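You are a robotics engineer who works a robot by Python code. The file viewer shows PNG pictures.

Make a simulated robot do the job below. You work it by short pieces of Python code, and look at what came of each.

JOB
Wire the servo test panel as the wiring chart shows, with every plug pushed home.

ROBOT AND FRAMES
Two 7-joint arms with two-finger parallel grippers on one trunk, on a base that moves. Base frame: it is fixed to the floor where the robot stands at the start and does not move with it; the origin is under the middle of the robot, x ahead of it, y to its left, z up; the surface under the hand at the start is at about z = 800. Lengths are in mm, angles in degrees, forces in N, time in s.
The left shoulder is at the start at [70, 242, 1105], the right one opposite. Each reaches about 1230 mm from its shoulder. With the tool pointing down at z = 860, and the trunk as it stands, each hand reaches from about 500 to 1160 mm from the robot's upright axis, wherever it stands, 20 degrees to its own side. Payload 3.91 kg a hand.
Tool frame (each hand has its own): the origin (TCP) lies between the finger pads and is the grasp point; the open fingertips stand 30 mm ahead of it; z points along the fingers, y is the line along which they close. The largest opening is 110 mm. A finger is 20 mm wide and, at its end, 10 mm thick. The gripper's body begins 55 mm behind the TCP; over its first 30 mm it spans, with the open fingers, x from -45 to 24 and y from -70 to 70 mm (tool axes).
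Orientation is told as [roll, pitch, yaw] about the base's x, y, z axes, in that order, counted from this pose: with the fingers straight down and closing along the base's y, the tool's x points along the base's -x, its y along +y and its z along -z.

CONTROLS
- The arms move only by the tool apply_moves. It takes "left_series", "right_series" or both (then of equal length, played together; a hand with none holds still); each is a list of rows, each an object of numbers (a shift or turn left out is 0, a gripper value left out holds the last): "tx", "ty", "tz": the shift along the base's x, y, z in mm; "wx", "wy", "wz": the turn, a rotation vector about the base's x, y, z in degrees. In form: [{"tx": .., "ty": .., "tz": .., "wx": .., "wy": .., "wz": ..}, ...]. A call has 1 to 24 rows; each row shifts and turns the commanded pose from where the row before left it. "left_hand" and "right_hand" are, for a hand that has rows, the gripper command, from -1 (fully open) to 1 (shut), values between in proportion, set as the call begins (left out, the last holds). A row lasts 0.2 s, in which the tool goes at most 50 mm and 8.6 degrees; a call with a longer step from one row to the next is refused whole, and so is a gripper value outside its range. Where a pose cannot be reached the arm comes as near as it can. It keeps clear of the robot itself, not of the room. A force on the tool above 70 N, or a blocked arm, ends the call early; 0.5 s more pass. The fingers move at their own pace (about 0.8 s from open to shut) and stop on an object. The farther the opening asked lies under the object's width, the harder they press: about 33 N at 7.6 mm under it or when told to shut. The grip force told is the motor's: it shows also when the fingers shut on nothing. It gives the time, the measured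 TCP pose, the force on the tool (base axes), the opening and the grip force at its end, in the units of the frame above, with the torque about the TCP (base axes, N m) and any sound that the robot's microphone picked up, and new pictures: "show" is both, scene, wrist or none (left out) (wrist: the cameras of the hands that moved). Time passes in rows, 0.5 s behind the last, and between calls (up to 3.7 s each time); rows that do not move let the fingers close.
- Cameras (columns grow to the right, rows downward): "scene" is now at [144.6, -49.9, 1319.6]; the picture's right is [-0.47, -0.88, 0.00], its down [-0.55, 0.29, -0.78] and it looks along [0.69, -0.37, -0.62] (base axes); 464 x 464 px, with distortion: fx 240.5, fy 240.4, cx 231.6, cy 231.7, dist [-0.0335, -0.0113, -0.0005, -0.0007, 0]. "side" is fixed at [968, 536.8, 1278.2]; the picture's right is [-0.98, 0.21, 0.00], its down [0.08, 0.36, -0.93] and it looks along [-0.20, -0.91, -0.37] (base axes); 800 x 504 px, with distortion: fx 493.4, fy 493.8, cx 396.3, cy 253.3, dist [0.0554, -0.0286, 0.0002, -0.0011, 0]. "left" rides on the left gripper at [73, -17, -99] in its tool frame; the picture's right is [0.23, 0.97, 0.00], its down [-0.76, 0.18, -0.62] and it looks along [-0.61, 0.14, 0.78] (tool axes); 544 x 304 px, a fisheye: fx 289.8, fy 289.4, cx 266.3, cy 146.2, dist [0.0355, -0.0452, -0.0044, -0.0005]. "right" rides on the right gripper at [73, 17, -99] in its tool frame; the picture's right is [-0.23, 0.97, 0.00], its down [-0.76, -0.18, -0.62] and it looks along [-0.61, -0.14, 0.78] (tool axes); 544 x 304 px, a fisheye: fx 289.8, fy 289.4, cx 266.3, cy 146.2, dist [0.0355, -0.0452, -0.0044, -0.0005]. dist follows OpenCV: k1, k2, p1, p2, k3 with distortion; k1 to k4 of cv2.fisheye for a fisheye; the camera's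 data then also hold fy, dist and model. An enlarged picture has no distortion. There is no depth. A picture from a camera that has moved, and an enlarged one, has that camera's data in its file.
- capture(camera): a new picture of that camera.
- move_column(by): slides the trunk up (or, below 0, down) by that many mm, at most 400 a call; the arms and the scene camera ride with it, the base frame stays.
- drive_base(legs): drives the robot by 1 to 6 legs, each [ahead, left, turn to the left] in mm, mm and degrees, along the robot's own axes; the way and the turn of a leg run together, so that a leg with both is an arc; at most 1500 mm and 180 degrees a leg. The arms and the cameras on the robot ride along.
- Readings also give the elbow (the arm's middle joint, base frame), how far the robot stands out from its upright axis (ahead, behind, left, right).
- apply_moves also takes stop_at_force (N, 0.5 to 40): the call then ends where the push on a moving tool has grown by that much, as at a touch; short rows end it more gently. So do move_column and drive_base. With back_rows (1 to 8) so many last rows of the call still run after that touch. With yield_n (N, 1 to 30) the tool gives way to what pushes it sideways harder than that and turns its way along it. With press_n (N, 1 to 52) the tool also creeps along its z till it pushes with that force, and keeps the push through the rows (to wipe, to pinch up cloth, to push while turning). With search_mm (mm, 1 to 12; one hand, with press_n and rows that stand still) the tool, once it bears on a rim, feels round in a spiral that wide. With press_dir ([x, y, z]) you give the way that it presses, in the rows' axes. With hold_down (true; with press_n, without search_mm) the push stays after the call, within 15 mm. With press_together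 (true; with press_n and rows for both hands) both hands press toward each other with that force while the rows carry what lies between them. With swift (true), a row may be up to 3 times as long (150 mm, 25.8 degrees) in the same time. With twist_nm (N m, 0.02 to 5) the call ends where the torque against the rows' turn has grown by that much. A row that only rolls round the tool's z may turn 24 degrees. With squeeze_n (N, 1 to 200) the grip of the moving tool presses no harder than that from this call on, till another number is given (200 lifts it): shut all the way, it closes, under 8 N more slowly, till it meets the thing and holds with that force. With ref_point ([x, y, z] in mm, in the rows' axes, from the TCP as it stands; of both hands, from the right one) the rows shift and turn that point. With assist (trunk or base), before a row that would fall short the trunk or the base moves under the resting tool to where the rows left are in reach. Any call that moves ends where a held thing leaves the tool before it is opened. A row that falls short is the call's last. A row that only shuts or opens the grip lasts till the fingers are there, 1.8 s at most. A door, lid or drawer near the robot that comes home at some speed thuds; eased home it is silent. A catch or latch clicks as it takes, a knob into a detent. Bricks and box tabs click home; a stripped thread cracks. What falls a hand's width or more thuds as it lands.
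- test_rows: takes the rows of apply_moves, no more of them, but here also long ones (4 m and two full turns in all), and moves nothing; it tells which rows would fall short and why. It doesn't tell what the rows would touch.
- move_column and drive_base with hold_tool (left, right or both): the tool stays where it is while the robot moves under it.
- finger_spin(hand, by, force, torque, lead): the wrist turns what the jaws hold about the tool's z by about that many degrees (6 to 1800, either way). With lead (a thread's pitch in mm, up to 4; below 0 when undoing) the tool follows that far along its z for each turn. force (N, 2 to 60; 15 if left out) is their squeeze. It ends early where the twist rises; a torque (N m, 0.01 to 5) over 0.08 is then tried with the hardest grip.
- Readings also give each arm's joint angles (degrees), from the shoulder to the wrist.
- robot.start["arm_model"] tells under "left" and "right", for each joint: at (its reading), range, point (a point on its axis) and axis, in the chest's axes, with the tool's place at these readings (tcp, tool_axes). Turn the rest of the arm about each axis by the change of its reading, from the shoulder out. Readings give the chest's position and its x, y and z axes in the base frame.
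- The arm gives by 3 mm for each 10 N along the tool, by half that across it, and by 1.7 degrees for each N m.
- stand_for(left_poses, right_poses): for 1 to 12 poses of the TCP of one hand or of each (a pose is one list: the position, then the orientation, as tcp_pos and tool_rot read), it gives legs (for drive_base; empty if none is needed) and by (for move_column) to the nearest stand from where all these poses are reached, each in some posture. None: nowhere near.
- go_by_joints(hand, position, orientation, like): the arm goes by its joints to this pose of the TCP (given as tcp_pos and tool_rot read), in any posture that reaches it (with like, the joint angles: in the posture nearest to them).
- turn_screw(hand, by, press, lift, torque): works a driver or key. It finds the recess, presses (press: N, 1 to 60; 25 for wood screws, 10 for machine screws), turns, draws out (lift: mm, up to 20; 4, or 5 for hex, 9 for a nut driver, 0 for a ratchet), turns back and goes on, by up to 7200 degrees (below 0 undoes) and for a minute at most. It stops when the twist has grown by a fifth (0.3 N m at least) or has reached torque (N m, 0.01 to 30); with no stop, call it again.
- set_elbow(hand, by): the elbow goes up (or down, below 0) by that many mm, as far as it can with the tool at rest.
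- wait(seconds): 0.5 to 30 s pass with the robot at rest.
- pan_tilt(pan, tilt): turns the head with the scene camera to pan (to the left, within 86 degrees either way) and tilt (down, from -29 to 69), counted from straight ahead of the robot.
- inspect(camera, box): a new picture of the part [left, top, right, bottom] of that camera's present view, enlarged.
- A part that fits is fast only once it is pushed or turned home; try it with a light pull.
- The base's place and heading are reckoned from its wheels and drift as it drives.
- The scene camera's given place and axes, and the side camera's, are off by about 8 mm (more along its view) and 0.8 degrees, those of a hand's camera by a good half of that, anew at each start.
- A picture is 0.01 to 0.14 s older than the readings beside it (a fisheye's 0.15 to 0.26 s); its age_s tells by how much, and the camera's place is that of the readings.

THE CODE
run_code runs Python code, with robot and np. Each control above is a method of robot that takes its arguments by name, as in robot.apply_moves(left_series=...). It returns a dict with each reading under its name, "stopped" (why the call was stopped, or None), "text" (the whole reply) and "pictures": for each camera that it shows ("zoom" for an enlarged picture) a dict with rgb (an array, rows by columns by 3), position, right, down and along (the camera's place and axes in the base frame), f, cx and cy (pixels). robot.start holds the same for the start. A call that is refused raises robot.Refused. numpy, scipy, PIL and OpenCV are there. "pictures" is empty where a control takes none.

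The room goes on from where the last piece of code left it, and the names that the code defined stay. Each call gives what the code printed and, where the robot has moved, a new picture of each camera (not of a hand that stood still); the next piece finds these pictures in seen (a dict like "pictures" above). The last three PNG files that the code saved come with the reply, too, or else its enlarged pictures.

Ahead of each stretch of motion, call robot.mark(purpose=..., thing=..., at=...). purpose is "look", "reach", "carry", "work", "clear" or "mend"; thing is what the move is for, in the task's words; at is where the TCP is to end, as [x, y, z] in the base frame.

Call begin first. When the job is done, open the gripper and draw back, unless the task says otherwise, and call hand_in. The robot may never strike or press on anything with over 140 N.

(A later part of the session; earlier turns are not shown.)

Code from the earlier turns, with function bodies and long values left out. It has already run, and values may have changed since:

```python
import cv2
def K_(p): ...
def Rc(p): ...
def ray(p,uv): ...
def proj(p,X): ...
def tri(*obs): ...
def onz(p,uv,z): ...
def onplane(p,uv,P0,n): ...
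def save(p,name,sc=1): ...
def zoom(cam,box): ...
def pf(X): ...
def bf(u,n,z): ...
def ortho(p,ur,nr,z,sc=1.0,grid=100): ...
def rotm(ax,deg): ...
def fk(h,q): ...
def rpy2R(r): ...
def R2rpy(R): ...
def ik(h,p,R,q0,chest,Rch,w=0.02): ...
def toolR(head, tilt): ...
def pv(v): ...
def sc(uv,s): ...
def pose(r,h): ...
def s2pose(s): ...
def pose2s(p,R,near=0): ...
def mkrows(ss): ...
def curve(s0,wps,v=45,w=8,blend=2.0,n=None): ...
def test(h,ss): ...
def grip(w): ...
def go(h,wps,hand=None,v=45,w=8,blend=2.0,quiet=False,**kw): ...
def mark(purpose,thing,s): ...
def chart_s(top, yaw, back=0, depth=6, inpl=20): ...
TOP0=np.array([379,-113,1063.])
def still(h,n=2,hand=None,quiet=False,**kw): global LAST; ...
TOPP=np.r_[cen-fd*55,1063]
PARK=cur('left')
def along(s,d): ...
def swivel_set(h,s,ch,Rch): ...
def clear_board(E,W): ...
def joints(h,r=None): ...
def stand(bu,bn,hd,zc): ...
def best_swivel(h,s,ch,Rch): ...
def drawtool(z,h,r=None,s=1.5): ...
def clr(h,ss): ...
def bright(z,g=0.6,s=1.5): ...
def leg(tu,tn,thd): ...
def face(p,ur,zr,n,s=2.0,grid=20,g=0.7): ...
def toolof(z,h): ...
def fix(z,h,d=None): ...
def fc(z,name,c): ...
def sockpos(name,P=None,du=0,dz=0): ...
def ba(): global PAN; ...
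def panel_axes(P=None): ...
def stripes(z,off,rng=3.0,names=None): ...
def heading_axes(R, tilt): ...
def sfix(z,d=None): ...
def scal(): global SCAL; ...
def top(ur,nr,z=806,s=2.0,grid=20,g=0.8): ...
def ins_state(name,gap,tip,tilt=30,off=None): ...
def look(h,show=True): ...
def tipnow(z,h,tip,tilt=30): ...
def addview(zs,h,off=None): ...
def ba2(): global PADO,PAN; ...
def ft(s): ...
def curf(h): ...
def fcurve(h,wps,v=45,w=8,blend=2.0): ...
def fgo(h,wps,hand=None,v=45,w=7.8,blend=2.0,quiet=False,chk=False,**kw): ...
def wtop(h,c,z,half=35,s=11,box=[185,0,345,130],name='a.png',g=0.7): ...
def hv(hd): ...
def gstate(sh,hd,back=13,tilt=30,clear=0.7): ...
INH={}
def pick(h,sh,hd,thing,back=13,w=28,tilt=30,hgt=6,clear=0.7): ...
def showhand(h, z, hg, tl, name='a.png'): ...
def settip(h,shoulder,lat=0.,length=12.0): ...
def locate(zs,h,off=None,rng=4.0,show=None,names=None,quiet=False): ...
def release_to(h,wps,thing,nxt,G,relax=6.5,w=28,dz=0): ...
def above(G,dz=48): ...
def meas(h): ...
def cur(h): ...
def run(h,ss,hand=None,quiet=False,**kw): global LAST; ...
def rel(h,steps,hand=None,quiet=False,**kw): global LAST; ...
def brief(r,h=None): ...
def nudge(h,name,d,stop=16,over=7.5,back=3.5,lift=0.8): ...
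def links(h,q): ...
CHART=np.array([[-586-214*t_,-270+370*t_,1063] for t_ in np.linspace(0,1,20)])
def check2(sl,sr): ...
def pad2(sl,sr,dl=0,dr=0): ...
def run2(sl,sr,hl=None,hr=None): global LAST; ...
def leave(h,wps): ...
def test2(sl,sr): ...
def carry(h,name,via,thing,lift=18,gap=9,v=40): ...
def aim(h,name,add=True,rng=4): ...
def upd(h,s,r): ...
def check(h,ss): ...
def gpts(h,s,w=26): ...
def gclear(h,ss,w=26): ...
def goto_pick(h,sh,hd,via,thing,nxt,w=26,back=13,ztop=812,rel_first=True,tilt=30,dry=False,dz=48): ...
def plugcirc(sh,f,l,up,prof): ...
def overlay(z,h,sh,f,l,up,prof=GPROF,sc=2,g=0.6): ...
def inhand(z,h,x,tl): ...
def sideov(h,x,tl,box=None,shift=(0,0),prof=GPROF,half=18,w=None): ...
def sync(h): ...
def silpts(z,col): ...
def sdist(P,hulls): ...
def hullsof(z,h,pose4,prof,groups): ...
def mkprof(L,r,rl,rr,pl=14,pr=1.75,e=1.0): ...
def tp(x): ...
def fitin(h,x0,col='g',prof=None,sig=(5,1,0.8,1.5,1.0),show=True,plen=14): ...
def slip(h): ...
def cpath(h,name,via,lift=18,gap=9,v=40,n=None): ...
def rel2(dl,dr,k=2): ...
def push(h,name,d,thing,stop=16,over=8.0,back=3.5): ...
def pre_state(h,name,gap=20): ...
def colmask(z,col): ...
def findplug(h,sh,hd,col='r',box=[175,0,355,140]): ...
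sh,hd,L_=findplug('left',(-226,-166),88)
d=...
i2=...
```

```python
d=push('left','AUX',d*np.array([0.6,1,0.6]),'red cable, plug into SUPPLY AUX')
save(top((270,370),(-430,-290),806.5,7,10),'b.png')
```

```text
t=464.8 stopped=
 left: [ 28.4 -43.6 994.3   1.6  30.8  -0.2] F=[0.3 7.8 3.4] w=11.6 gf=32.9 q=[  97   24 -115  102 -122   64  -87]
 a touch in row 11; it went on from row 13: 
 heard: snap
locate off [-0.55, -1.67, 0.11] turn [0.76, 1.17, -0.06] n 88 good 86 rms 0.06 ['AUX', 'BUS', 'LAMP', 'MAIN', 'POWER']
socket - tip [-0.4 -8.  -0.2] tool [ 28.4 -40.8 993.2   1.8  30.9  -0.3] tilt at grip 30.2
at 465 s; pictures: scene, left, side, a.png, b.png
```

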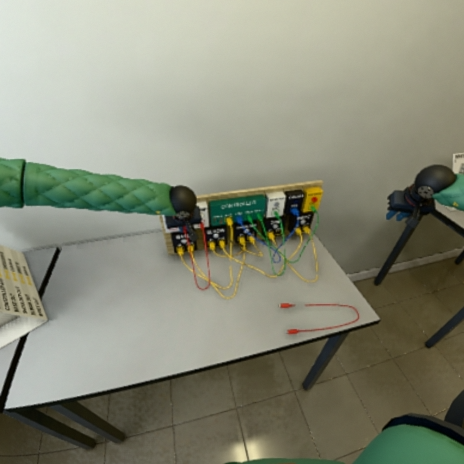

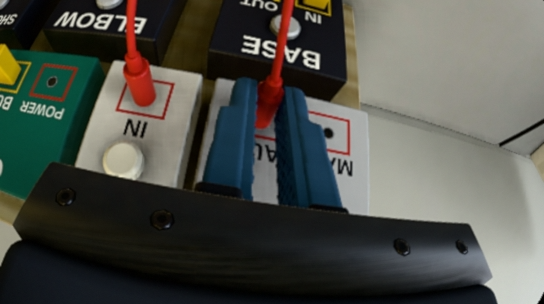

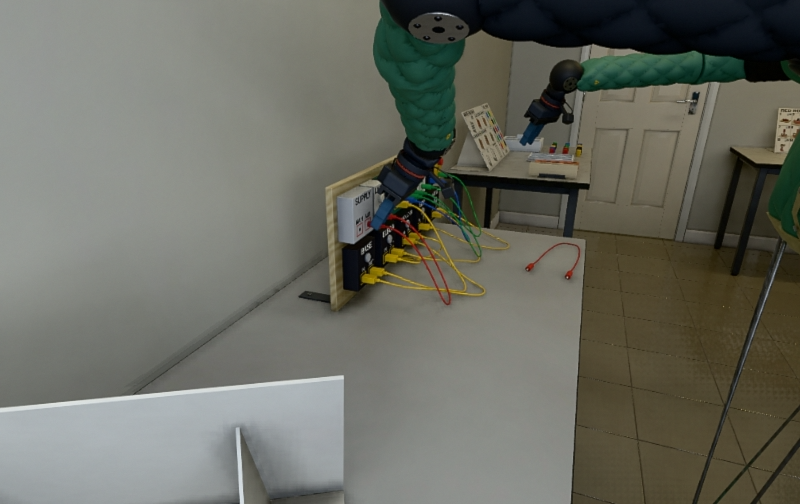

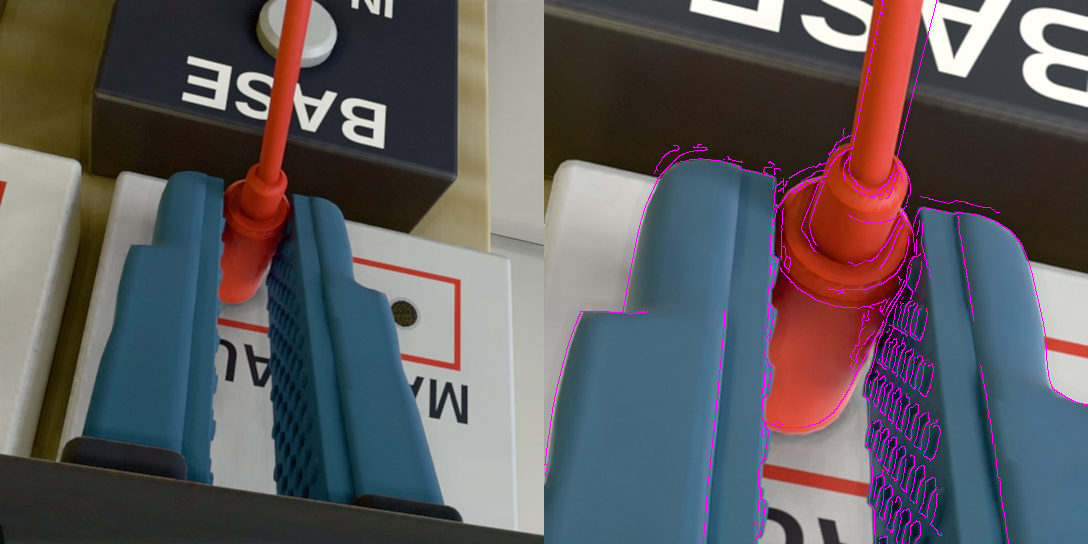

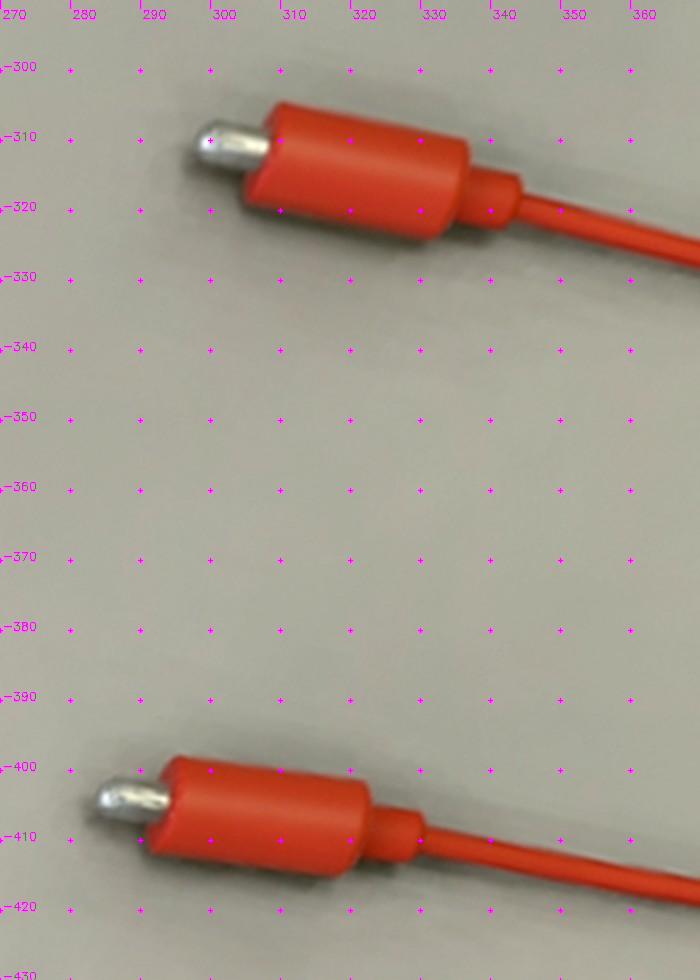

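```python
z=zoom('side',[357,208,397,236]); save(bright(z,0.75,1.4),'a.png')
```

```text
at 465 s; pictures: a.png
```

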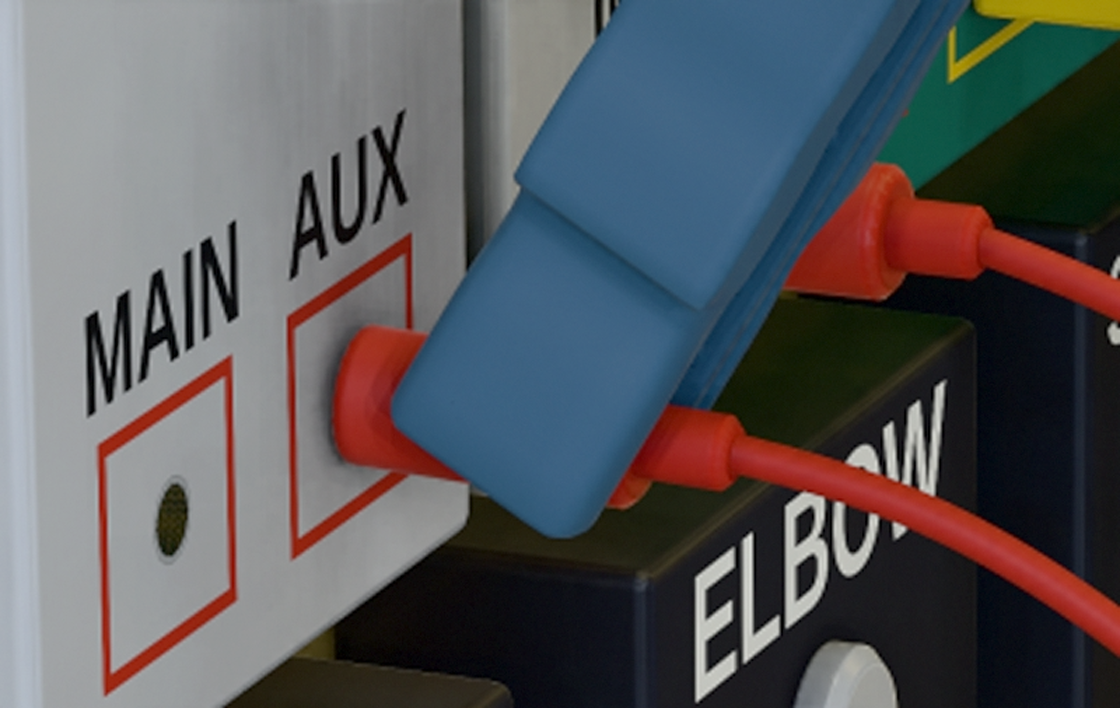

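```python
INH['left'].pop('yaw',None)
zz=goto_pick('left',(307.5,-311.5),79,[[130,-210,1010,24,30,0],[295,-305,895,73,30,0]],'','red cable, plug for SUPPLY MAIN',w=24,back=15,ztop=806.5); print(cur('left'))
```

```text
ik worst 0.0 min [  75  -16 -115   77 -122   64  -88] max [ 100   24 -107  112 -100  104   -2] | arm-panel 166 other arm 276 chart 341
 gripper clearance {'table': 0.7}
 test: every row is in reach 19
t=469.9 stopped=
 left: [ 338.1 -315.4  879.2   78.8   29.6    0.3] F=[ 0.3  0.9 -1.2] w=23.8 gf=0.0 q=[  80  -15 -108   82  -99  103   -1]
  read - aim [ 1.2  1.8 -0.5 -0.2 -0.4  0.3]
[ 337.5 -316.3  879.4   78.9   29.8    0.1]
at 470 s; pictures: scene, left, side, a.png
```

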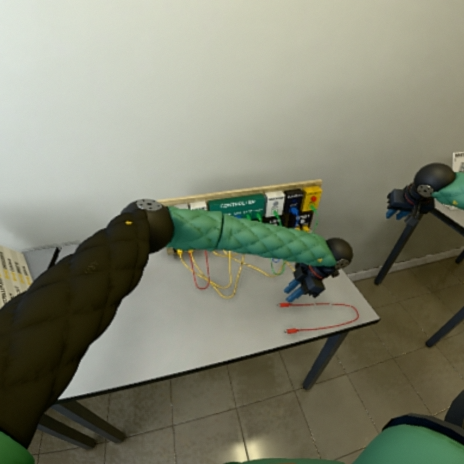

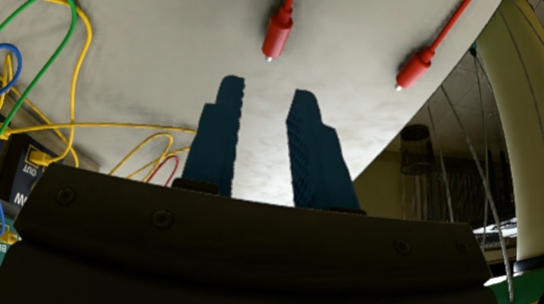

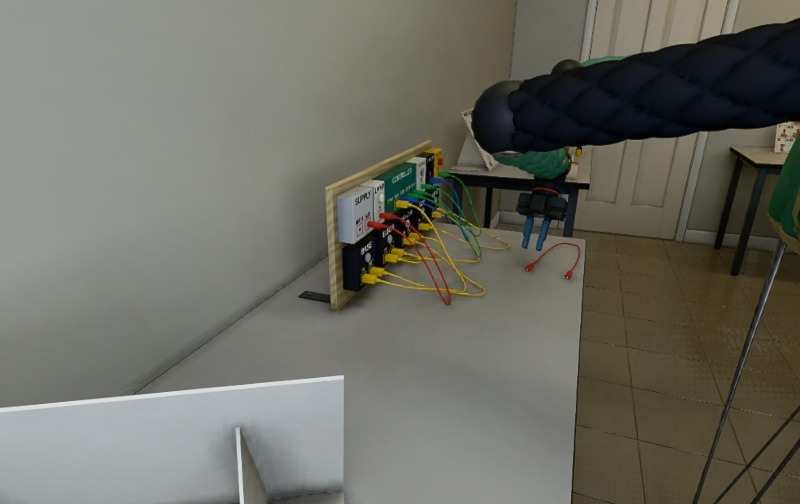

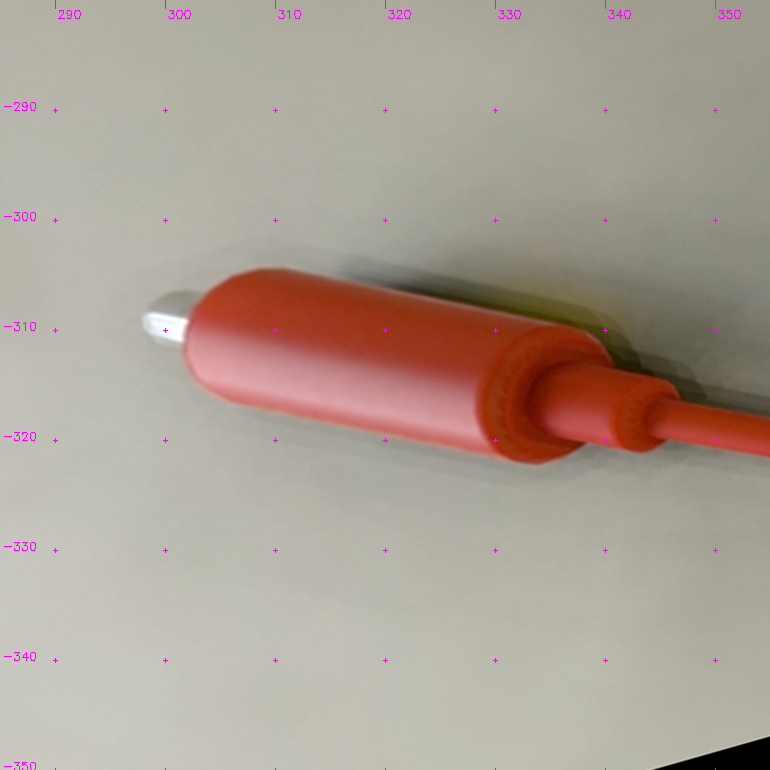

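```python
sh,hd,L_=findplug('left',(307.5,-310.5),79); print(sh,hd,L_)
if abs(hd-79)<4 and np.linalg.norm(sh-np.array([307.5,-310.5]))<4:
    r=pick('left',sh,hd,'red cable, plug for SUPPLY MAIN',w=24,back=15,hgt=6.5,clear=-0.3)
```

```text
[ 326.3 -312.6] 70.27388707845867 21.593097762481456
at 470 s; pictures: 733_zoom.png
```

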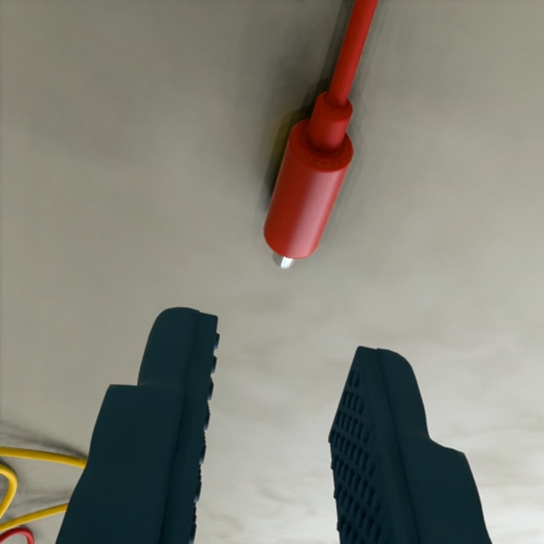

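```python
r=pick('left',(307.6,-310.4),78.6,'red cable, plug for SUPPLY MAIN',w=24,back=15,hgt=6.5,clear=-0.3)
```

```text
t=471.8 stopped=
 left: [ 335.3 -314.6  831.7   78.5   29.6    0. ] F=[ 0.3 -0.3  0.9] w=11.2 gf=33.1 q=[  77  -16 -111   79 -101  100   -2]
axis height -25.3 tilt 29.7
at 472 s; pictures: scene, left, side, a.png
```

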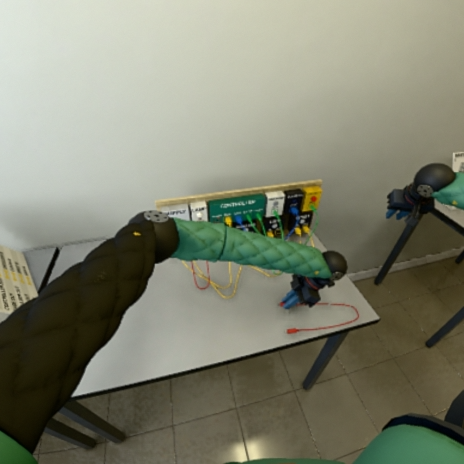

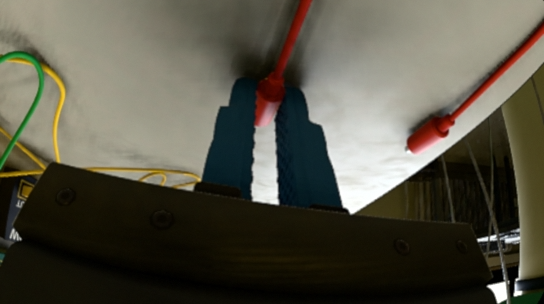

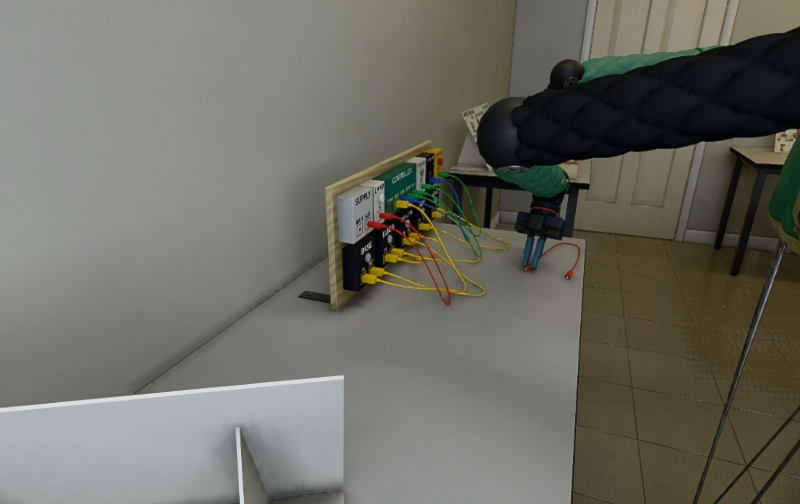

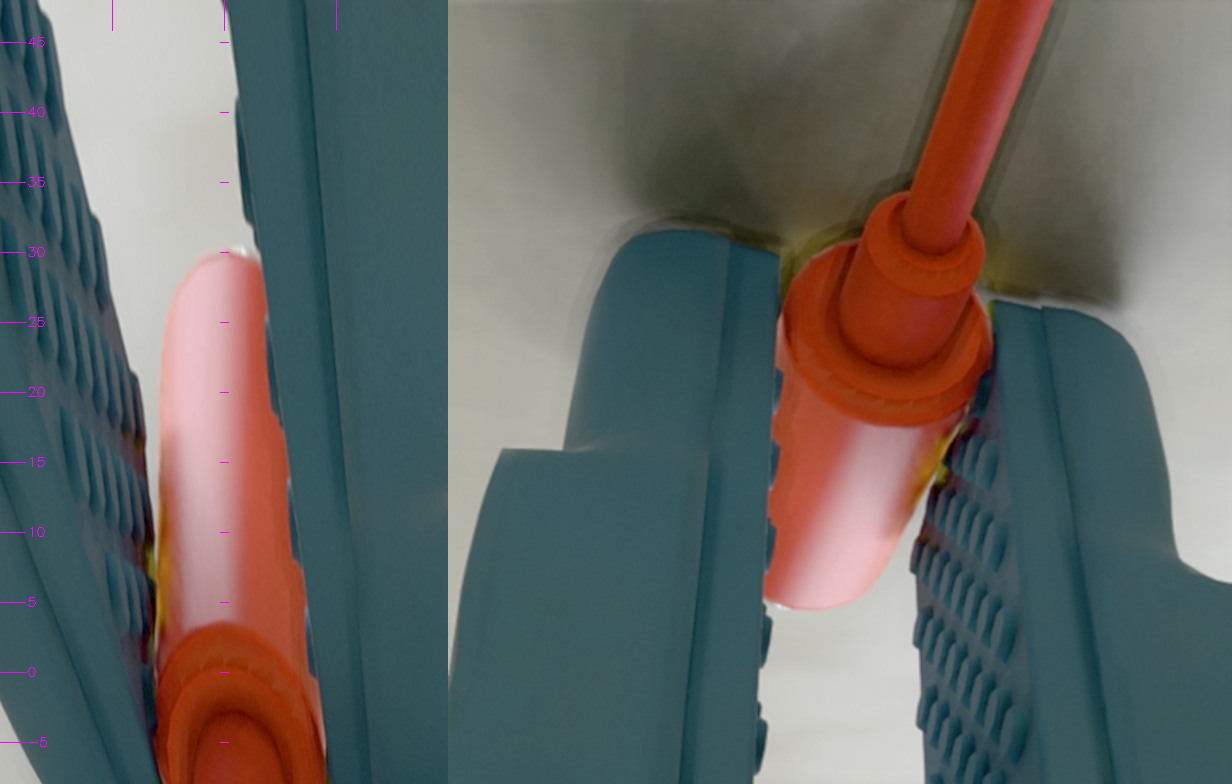

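```python
INH['left']['up']=-25.0; settip('left',30.0,-0.3,9.4)
d=carry('left','MAIN',[[280,-305,885,74,29.7,0,28],[130,-285,915,54,29.7,0,32],[15,-230,975,22,29.7,0,28],[-12,-140,1000,1,29.7,0,24]],'red cable, plug into SUPPLY MAIN',gap=8)
RP2=mkprof(28,6.45,8.9,3.6,pl=9.3,pr=2.75)
xl,tl_,i2=fitin('left',[30.0,-0.2,-25.0,0,0],col='r',prof=RP2,sig=(5,1,0.4,1.5,1.5),plen=9.4); save(i2,'b.png')
save(top((-60,560),(-460,-100),806,1.8,20),'c.png')
```

```text
ik worst 0.0 min [  76  -16 -122   78 -124   58  -88] max [ 103   27 -110  120 -101  101   -3] | arm-panel 172 other arm 291 chart 364
t=477.6 stopped=
 left: [ -9.8 -56.2 993.4   0.4  29.4   0.2] F=[-0.4  0.   0.6] w=11.2 gf=33.0 q=[ 102   26 -121  105 -120   60  -87]
  read - aim [ 1.8 -1.1 -0.9  0.2 -0.3  0.2]
locate off [-0.17, 0.05, -1.66] turn [0.1, -0.07, 0.09] n 89 good 81 rms 0.06 ['AUX', 'BASEOUT', 'BUS', 'LAMP', 'MAIN', 'POWER']
socket - tip [-1.1  7.7 -0.5] tool [-11.2 -54.  993.1   0.5  29.5   0. ] tilt at grip 29.7
left fit fwd lat up pitch yaw [30.08, -0.56, -24.54, -2.31, -1.29] n 98 rms 1.12 tip [39.48, -0.77, -24.17]
at 478 s; pictures: scene, left, side, a.png, b.png, c.png
```

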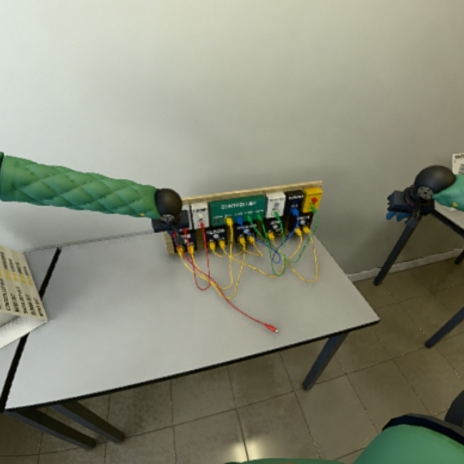

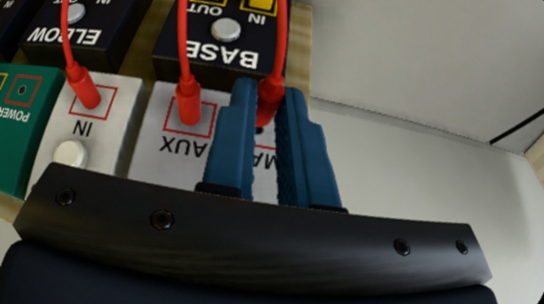

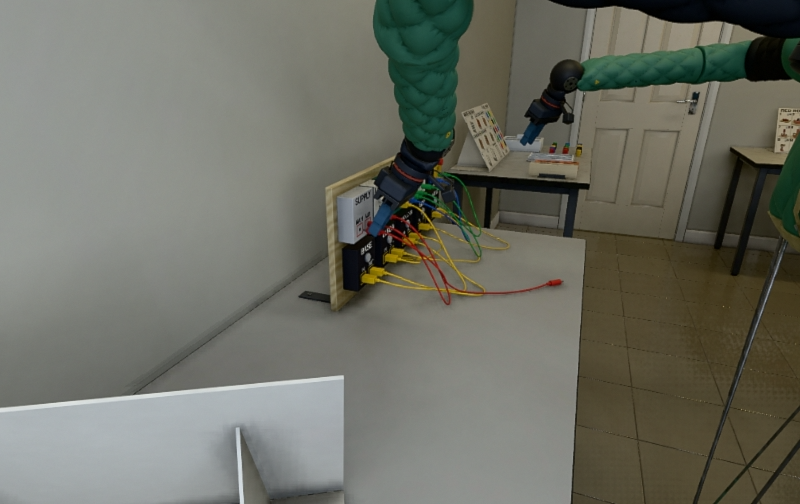

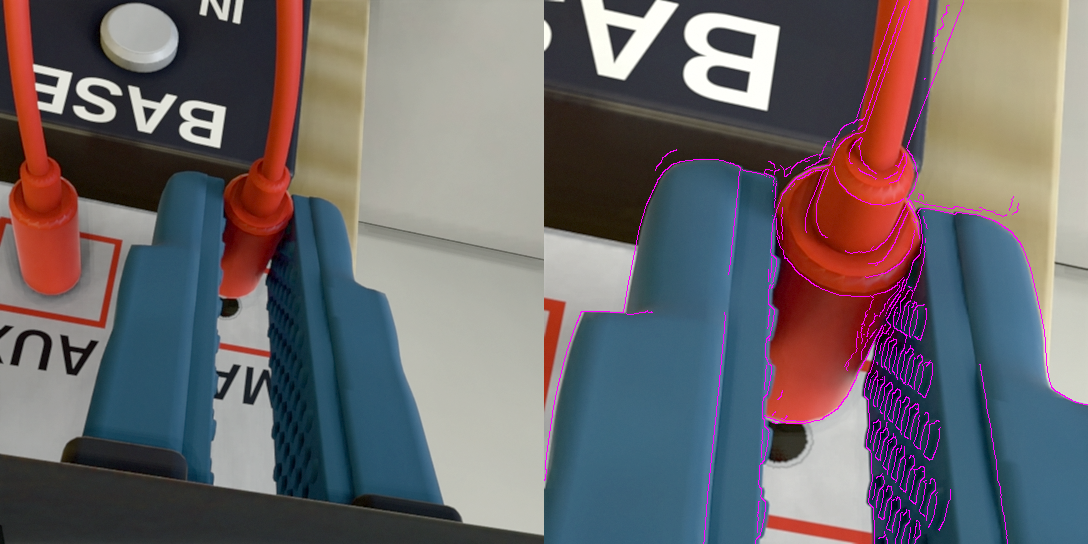

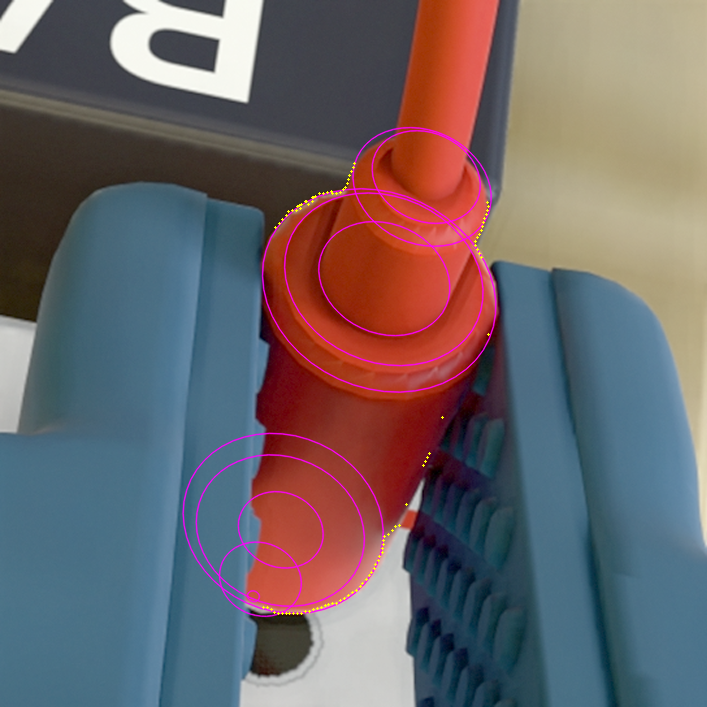

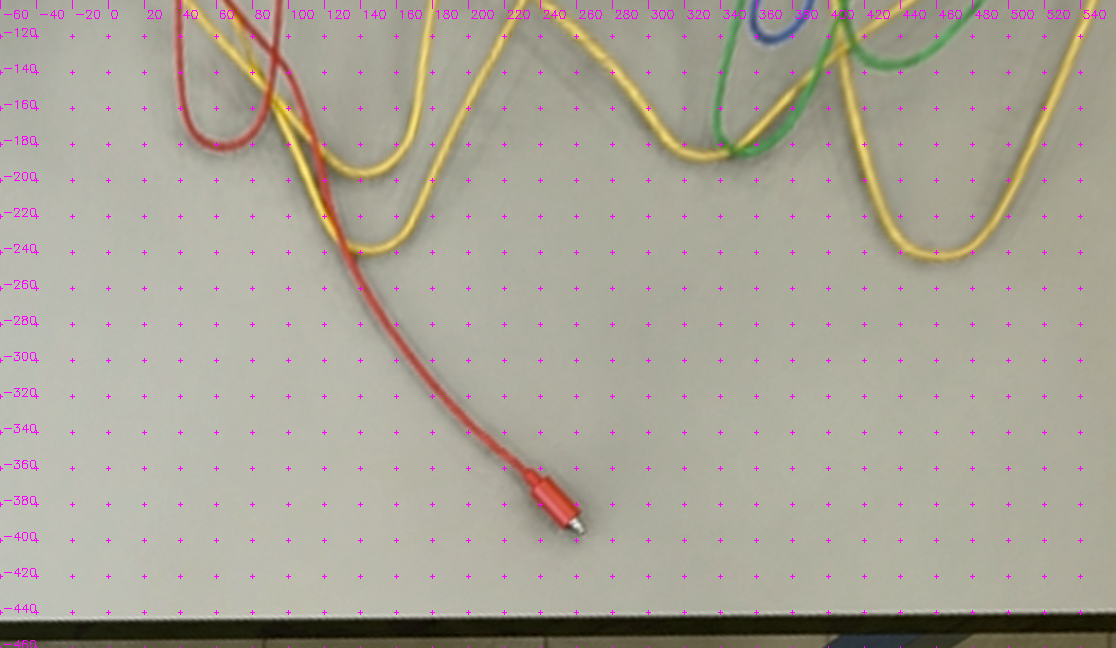

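```python
INH['left']['up']=-24.7; settip('left',30.1,-0.7,9.4)
d=push('left','MAIN',np.array([-1.3,7.7,-0.65]),'red cable, plug into SUPPLY MAIN')
save(top((210,290),(-420,-340),806.5,9,10),'b.png'); z=zoom('side',[350,212,390,240]); save(bright(z,0.75,1.2),'c.png')
```

```text
t=481.5 stopped=
 left: [-12.2 -38.9 994.8   0.4  29.7   0.3] F=[-1.2  7.3  1.9] w=11.3 gf=32.8 q=[ 102   25 -121  103 -119   59  -88]
 a touch in row 12; it went on from row 13: 
 heard: snap
locate off [-1.63, -0.99, 0.0] turn [0.64, 0.92, -0.06] n 73 good 73 rms 0.07 ['AUX', 'LAMP', 'MAIN', 'POWER']
socket - tip [-0.2 -9.8  0.2] tool [-13.1 -38.4 993.7   0.6  29.8   0.2] tilt at grip 29.7
at 482 s; pictures: scene, left, side, a.png, b.png, c.png
```

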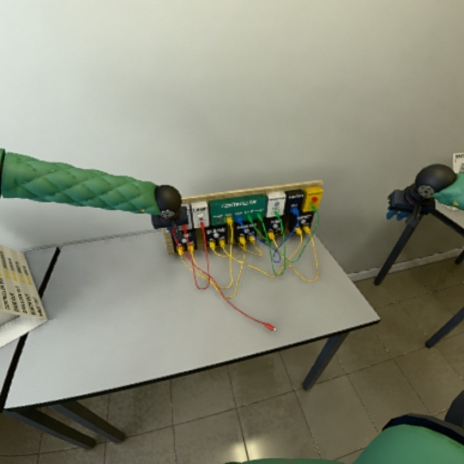

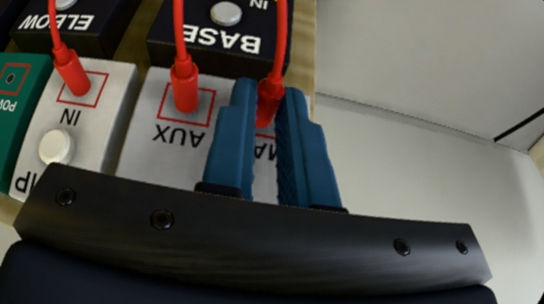

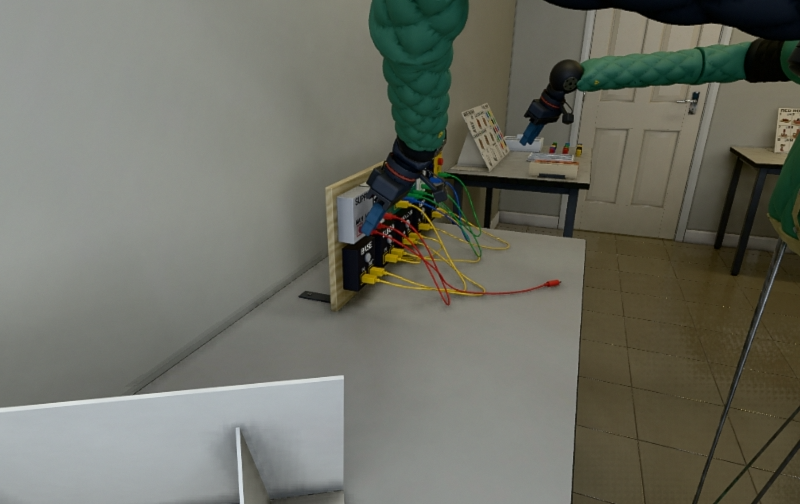

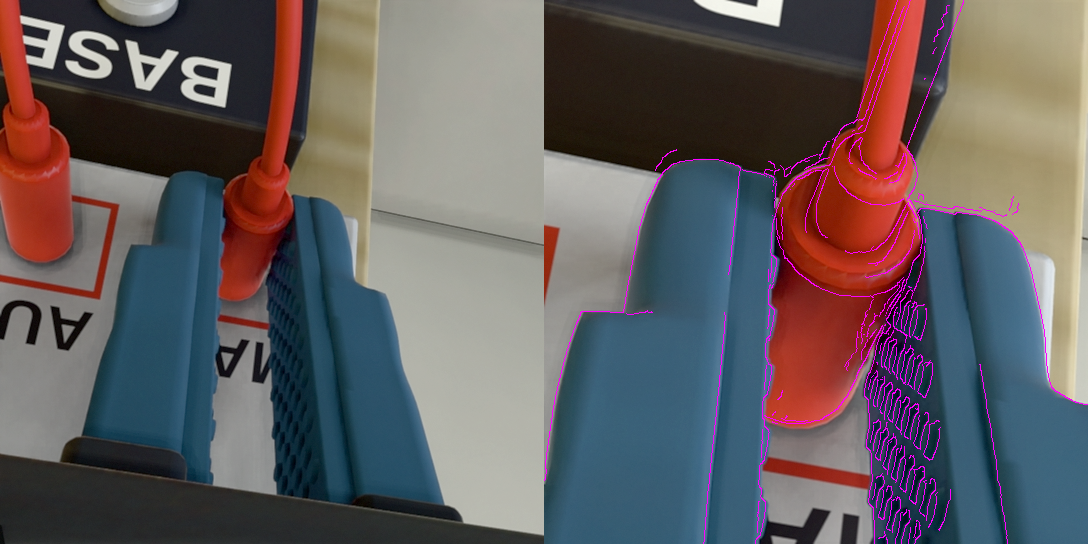

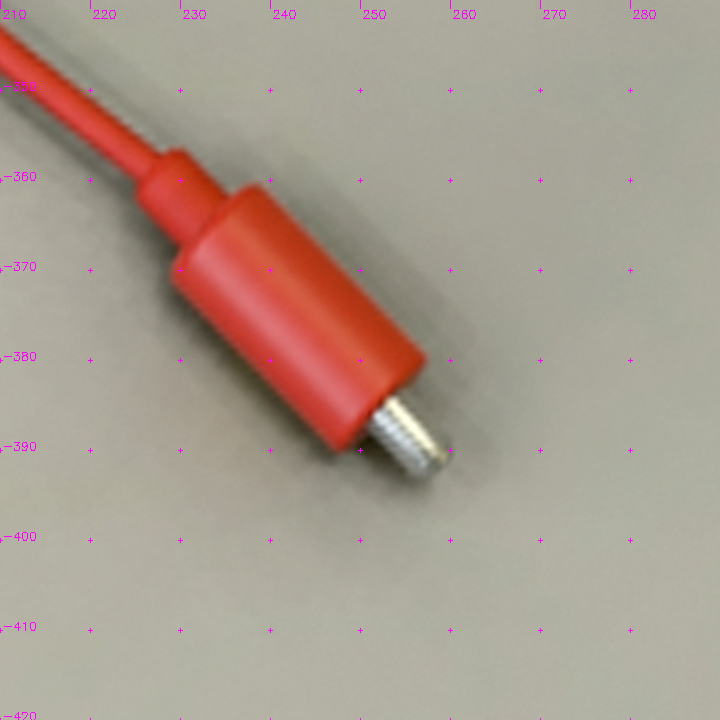

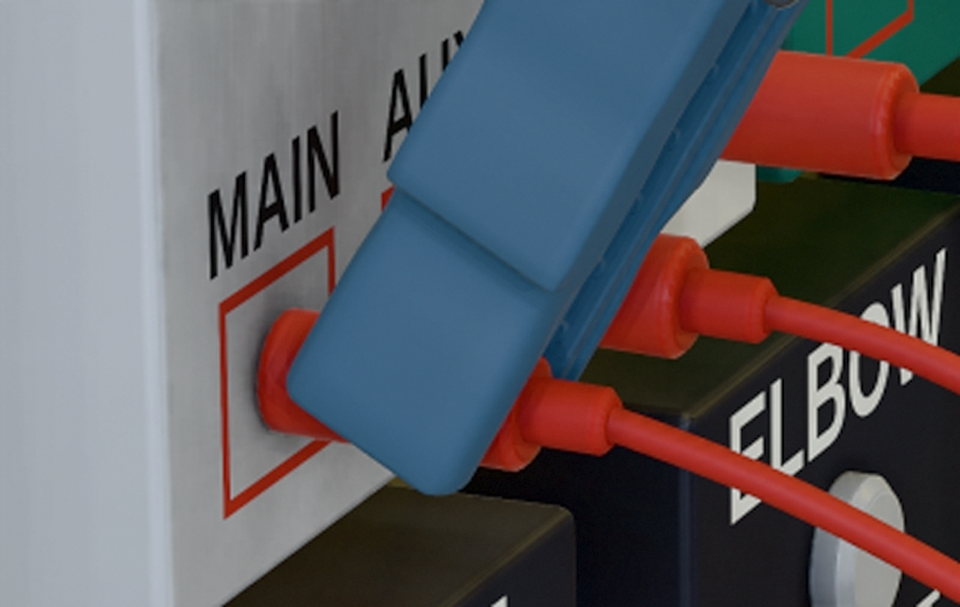

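```python
print(PARK,TOPP,TOP0); print(chart_s(TOPP,120,0),chart_s(TOPP,120,90)); print(CHART.min(0),CHART.max(0),len(CHART))
G=gstate((252.5,-385),-135.5,15)
sr=fcurve('right',[[480,-270,990,-75,30,0],[275,-345,885,-128,30,0],above(G)],40,7.8,2.5); print(len(sr))
check('right',np.vstack([sr,[ft(G)]])); test('right',np.vstack([sr,[ft(G)]]))
```

```text
[-690.4  -79.4 1057.1  220.1  -17.1   31.5] [-692.6  -82.5 1063. ] [ 379. -113. 1063.]
[-690.   -81.  1057.8  220.3  -17.2   31.6] [-711.3 -128.8 1131.   220.3  -17.2   31.6]
[-800. -270. 1063.] [-586.  100. 1063.] 20
19
 ik worst 0.0 min [  78   44 -119  115 -126   66 -125] max [ 109   95 -112  128  -94  100   34] | arm-panel 271 other arm 261 chart 751
 test: every row is in reach
at 482 s; pictures: scene, side
```

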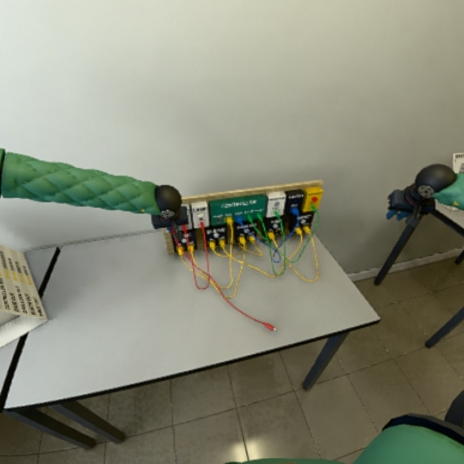

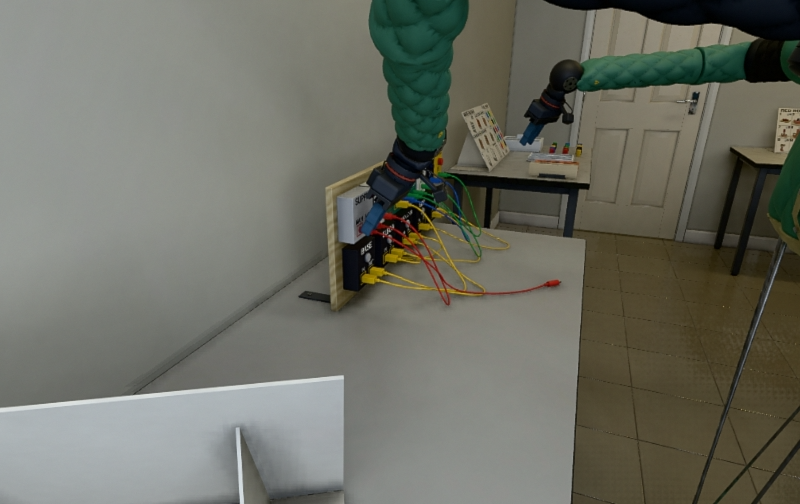

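```python
G=gstate((252.5,-385),-135.5,15)
sr=fcurve('right',[[480,-270,990,-75,30,0],[275,-345,885,-128,30,0],above(G)],40,7.8,2.5)
sl=leave('left',[[-150,-135,1085,35,23,5,36],[-400,-140,1140,100,9,14,34]])
sl,sr=pad2(sl,sr); print(len(sl)); check2(sl,sr); gclear('left',sl[2:],24); gclear('right',sr,26)
if test2(sl,sr):
    mark('reach','red cable, plug for CONTROLLER POWER',ft(G)); r=run2(sl,sr,hl=grip(24),hr=grip(26)); zz=wtop('right',G,806.5); print(cur('right'))
```

```text
21
 arms apart min 426 chart min 239 ik worst 0.0 [ 117.   55. -121.   99.  -72.   95.  -41.] [  81.   46. -112.  122.  -94.   95.   34.]
 gripper clearance {'up': 14.0}
 gripper clearance {}
 test: every row is in reach
t=487.5 stopped=
 left: [-399.6 -132.2 1167.9   99.8    8.6   13.7] F=[-0.6  0.1  0.6] w=23.6 gf=0.0 q=[ 117   56 -120  101  -73   95  -40]
 right: [ 229.6 -363.9  881.2 -135.4   29.9    0. ] F=[-0.3 -0.6  0.1] w=26.4 gf=0.0 q=[  80   46 -111  123  -94   95   35]
  read - aim [-2.8 -0.1 -0.9 -0.2 -0.4 -0.3] [-1.8 -0.3  1.5  0.1 -0.1  0. ]
[ 230.6 -363.7  880.4 -135.4   29.9    0. ]
at 487 s; pictures: scene, right, left, side, a.png
```

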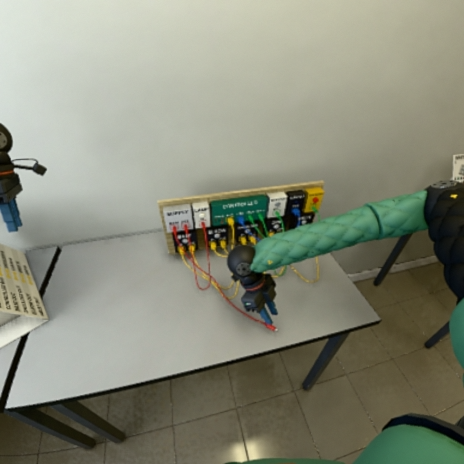

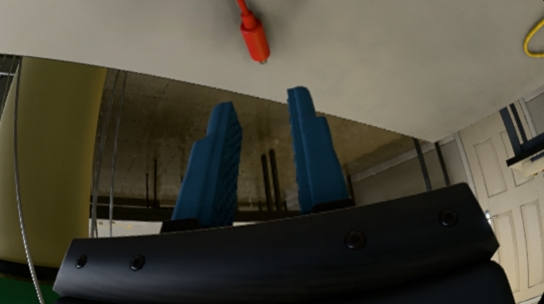

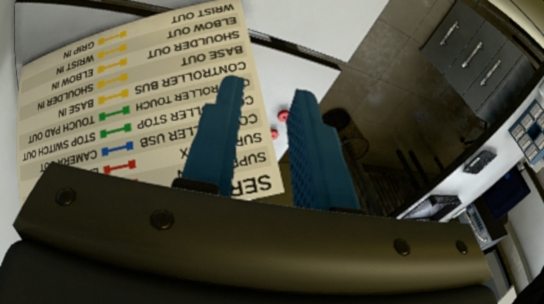

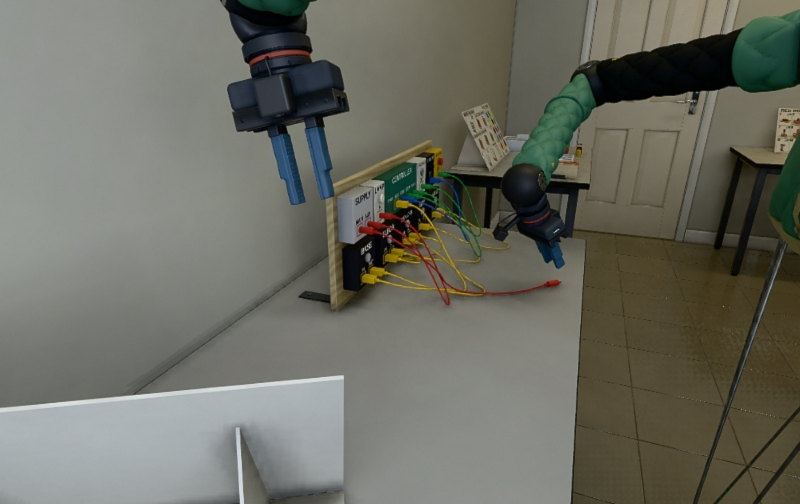

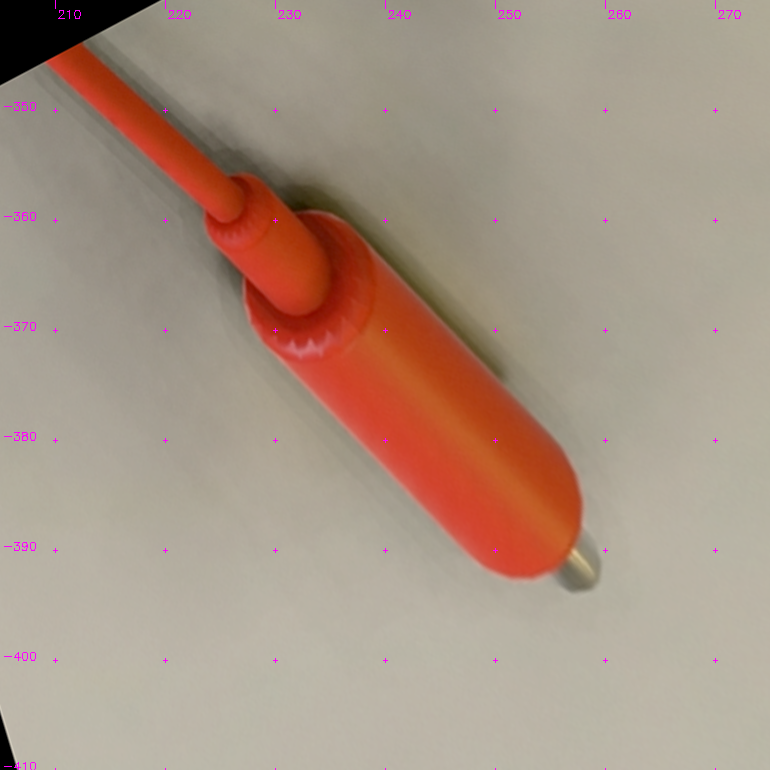

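```python
r=pick('right',(252.1,-385.6),-136.3,'red cable, plug for CONTROLLER POWER',w=26,back=15,hgt=6.5,clear=0.0)
```

```text
t=489.4 stopped=
 right: [ 231.7 -361.8  831.  -136.4   30.2    0. ] F=[ 0.3 -0.1 -0.1] w=11.3 gf=32.8 q=[  78   45 -113  120  -97   92   35]
axis height -24.4 tilt 30.2
at 489 s; pictures: scene, right, side, a.png
```

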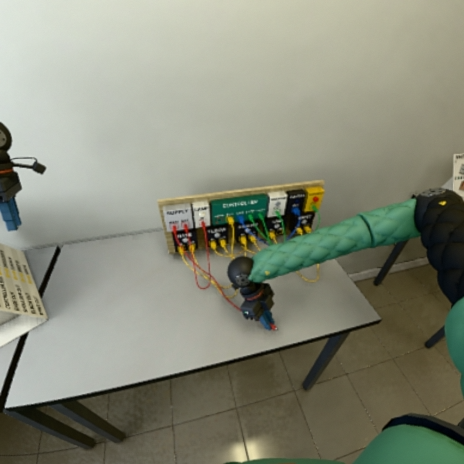

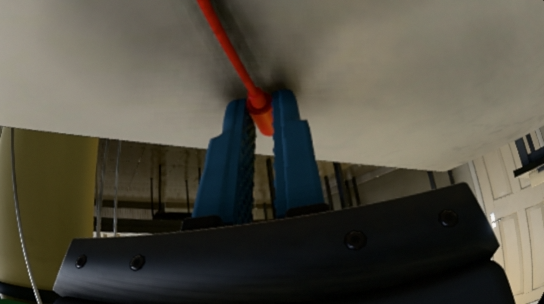

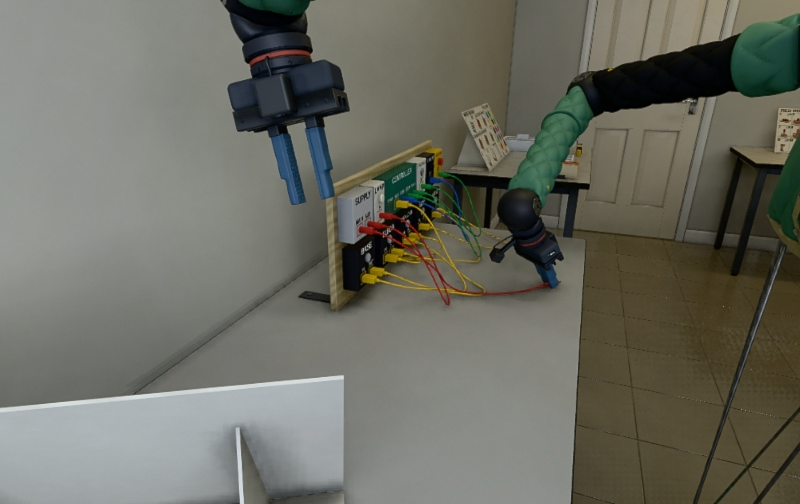

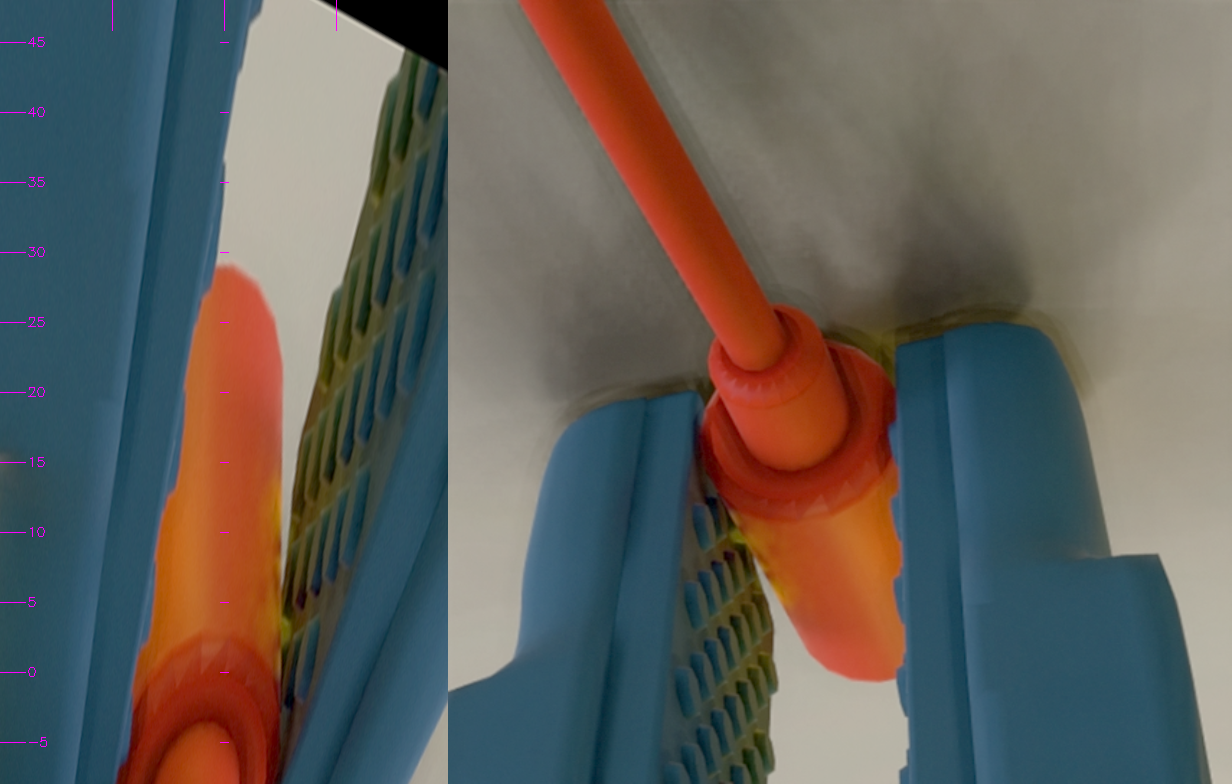

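```python
INH['right']['up']=-24.7; settip('right',30.2,0.2,9.4)
sr=cpath('right','POWER',[[228,-345,890,-118,30.2,0],[205,-265,965,-60,30.2,0],[162,-160,1004,-8,30.2,0]],gap=8)
A=chart_s(TOPP,120,90); sl=curve(cur('left'),[[-560,-145,1178,160,-5,24],[-695,-145,1165,213,-16,31],np.r_[A,20]],v=40,w=7.5,blend=2.5)
sl,sr=pad2(sl,sr); print(len(sl)); check2(sl,sr); gclear('right',sr[3:],12)
if test2(sl,sr):
    mark('carry','red cable, plug into CONTROLLER POWER',pre_state('right','POWER',-9.4)); r=run2(sl,sr,hl=grip(50)); d=aim('right','POWER')
    xr,tr_,i2=fitin('right',[30.2,0.2,-24.6,0,0],col='r',prof=RP2,sig=(5,1,0.3,1.5,1.5),plen=9.4); save(i2,'b.png')
```

```text
27
 arms apart min 485 chart min 50 ik worst 0.0 [ 120.   86. -124.   93.  -76.   53.   37.] [ 101.   38. -121.  108. -123.   57.  -96.]
 gripper clearance {'up': 24.8, 'table': 26.5}
 test: every row is in reach
t=496.4 stopped=
 left: [-710.1 -131.6 1129.9  220.3  -17.4   31.6] F=[-0.3 -0.1  0.7] w=50.9 gf=0.1 q=[ 115   88 -117   94  -77   54   37]
 right: [154.4 -56.1 993.    0.2  30.   -0.1] F=[-0.8  0.8  0.4] w=11.3 gf=32.7 q=[ 101   38 -121  110 -123   58  -94]
  read - aim [ 1.1 -2.8 -1.1  0.  -0.2  0. ] [-1.5 -1.5 -1.  -0.  -0.2 -0.1]
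locate off [-0.56, -1.5, -1.04] turn [0.15, 0.13, 0.03] n 287 good 285 rms 0.08 ['AUX', 'BASEIN', 'BASEOUT', 'BUS', 'CAMERA', 'ELBOWOUT', 'GRIPIN', 'GRIPOUT', 'LAMP', 'MAIN', 'POWER', 'SHOULDERIN', 'SHOULDEROUT', 'STOP', 'TOUCH', 'TOUCHPAD', 'USB', 'WRISTIN', 'WRISTOUT']
socket - tip [0.5 7.4 1.8] tool [154.7 -55.3 991.3   0.3  29.9  -0.2] tilt at grip 30.2
right fit fwd lat up pitch yaw [30.28, -0.0, -24.52, -0.33, -0.83] n 86 rms 0.98 tip [39.68, -0.14, -24.47]
at 496 s; pictures: scene, right, left, side, a.png, b.png
```

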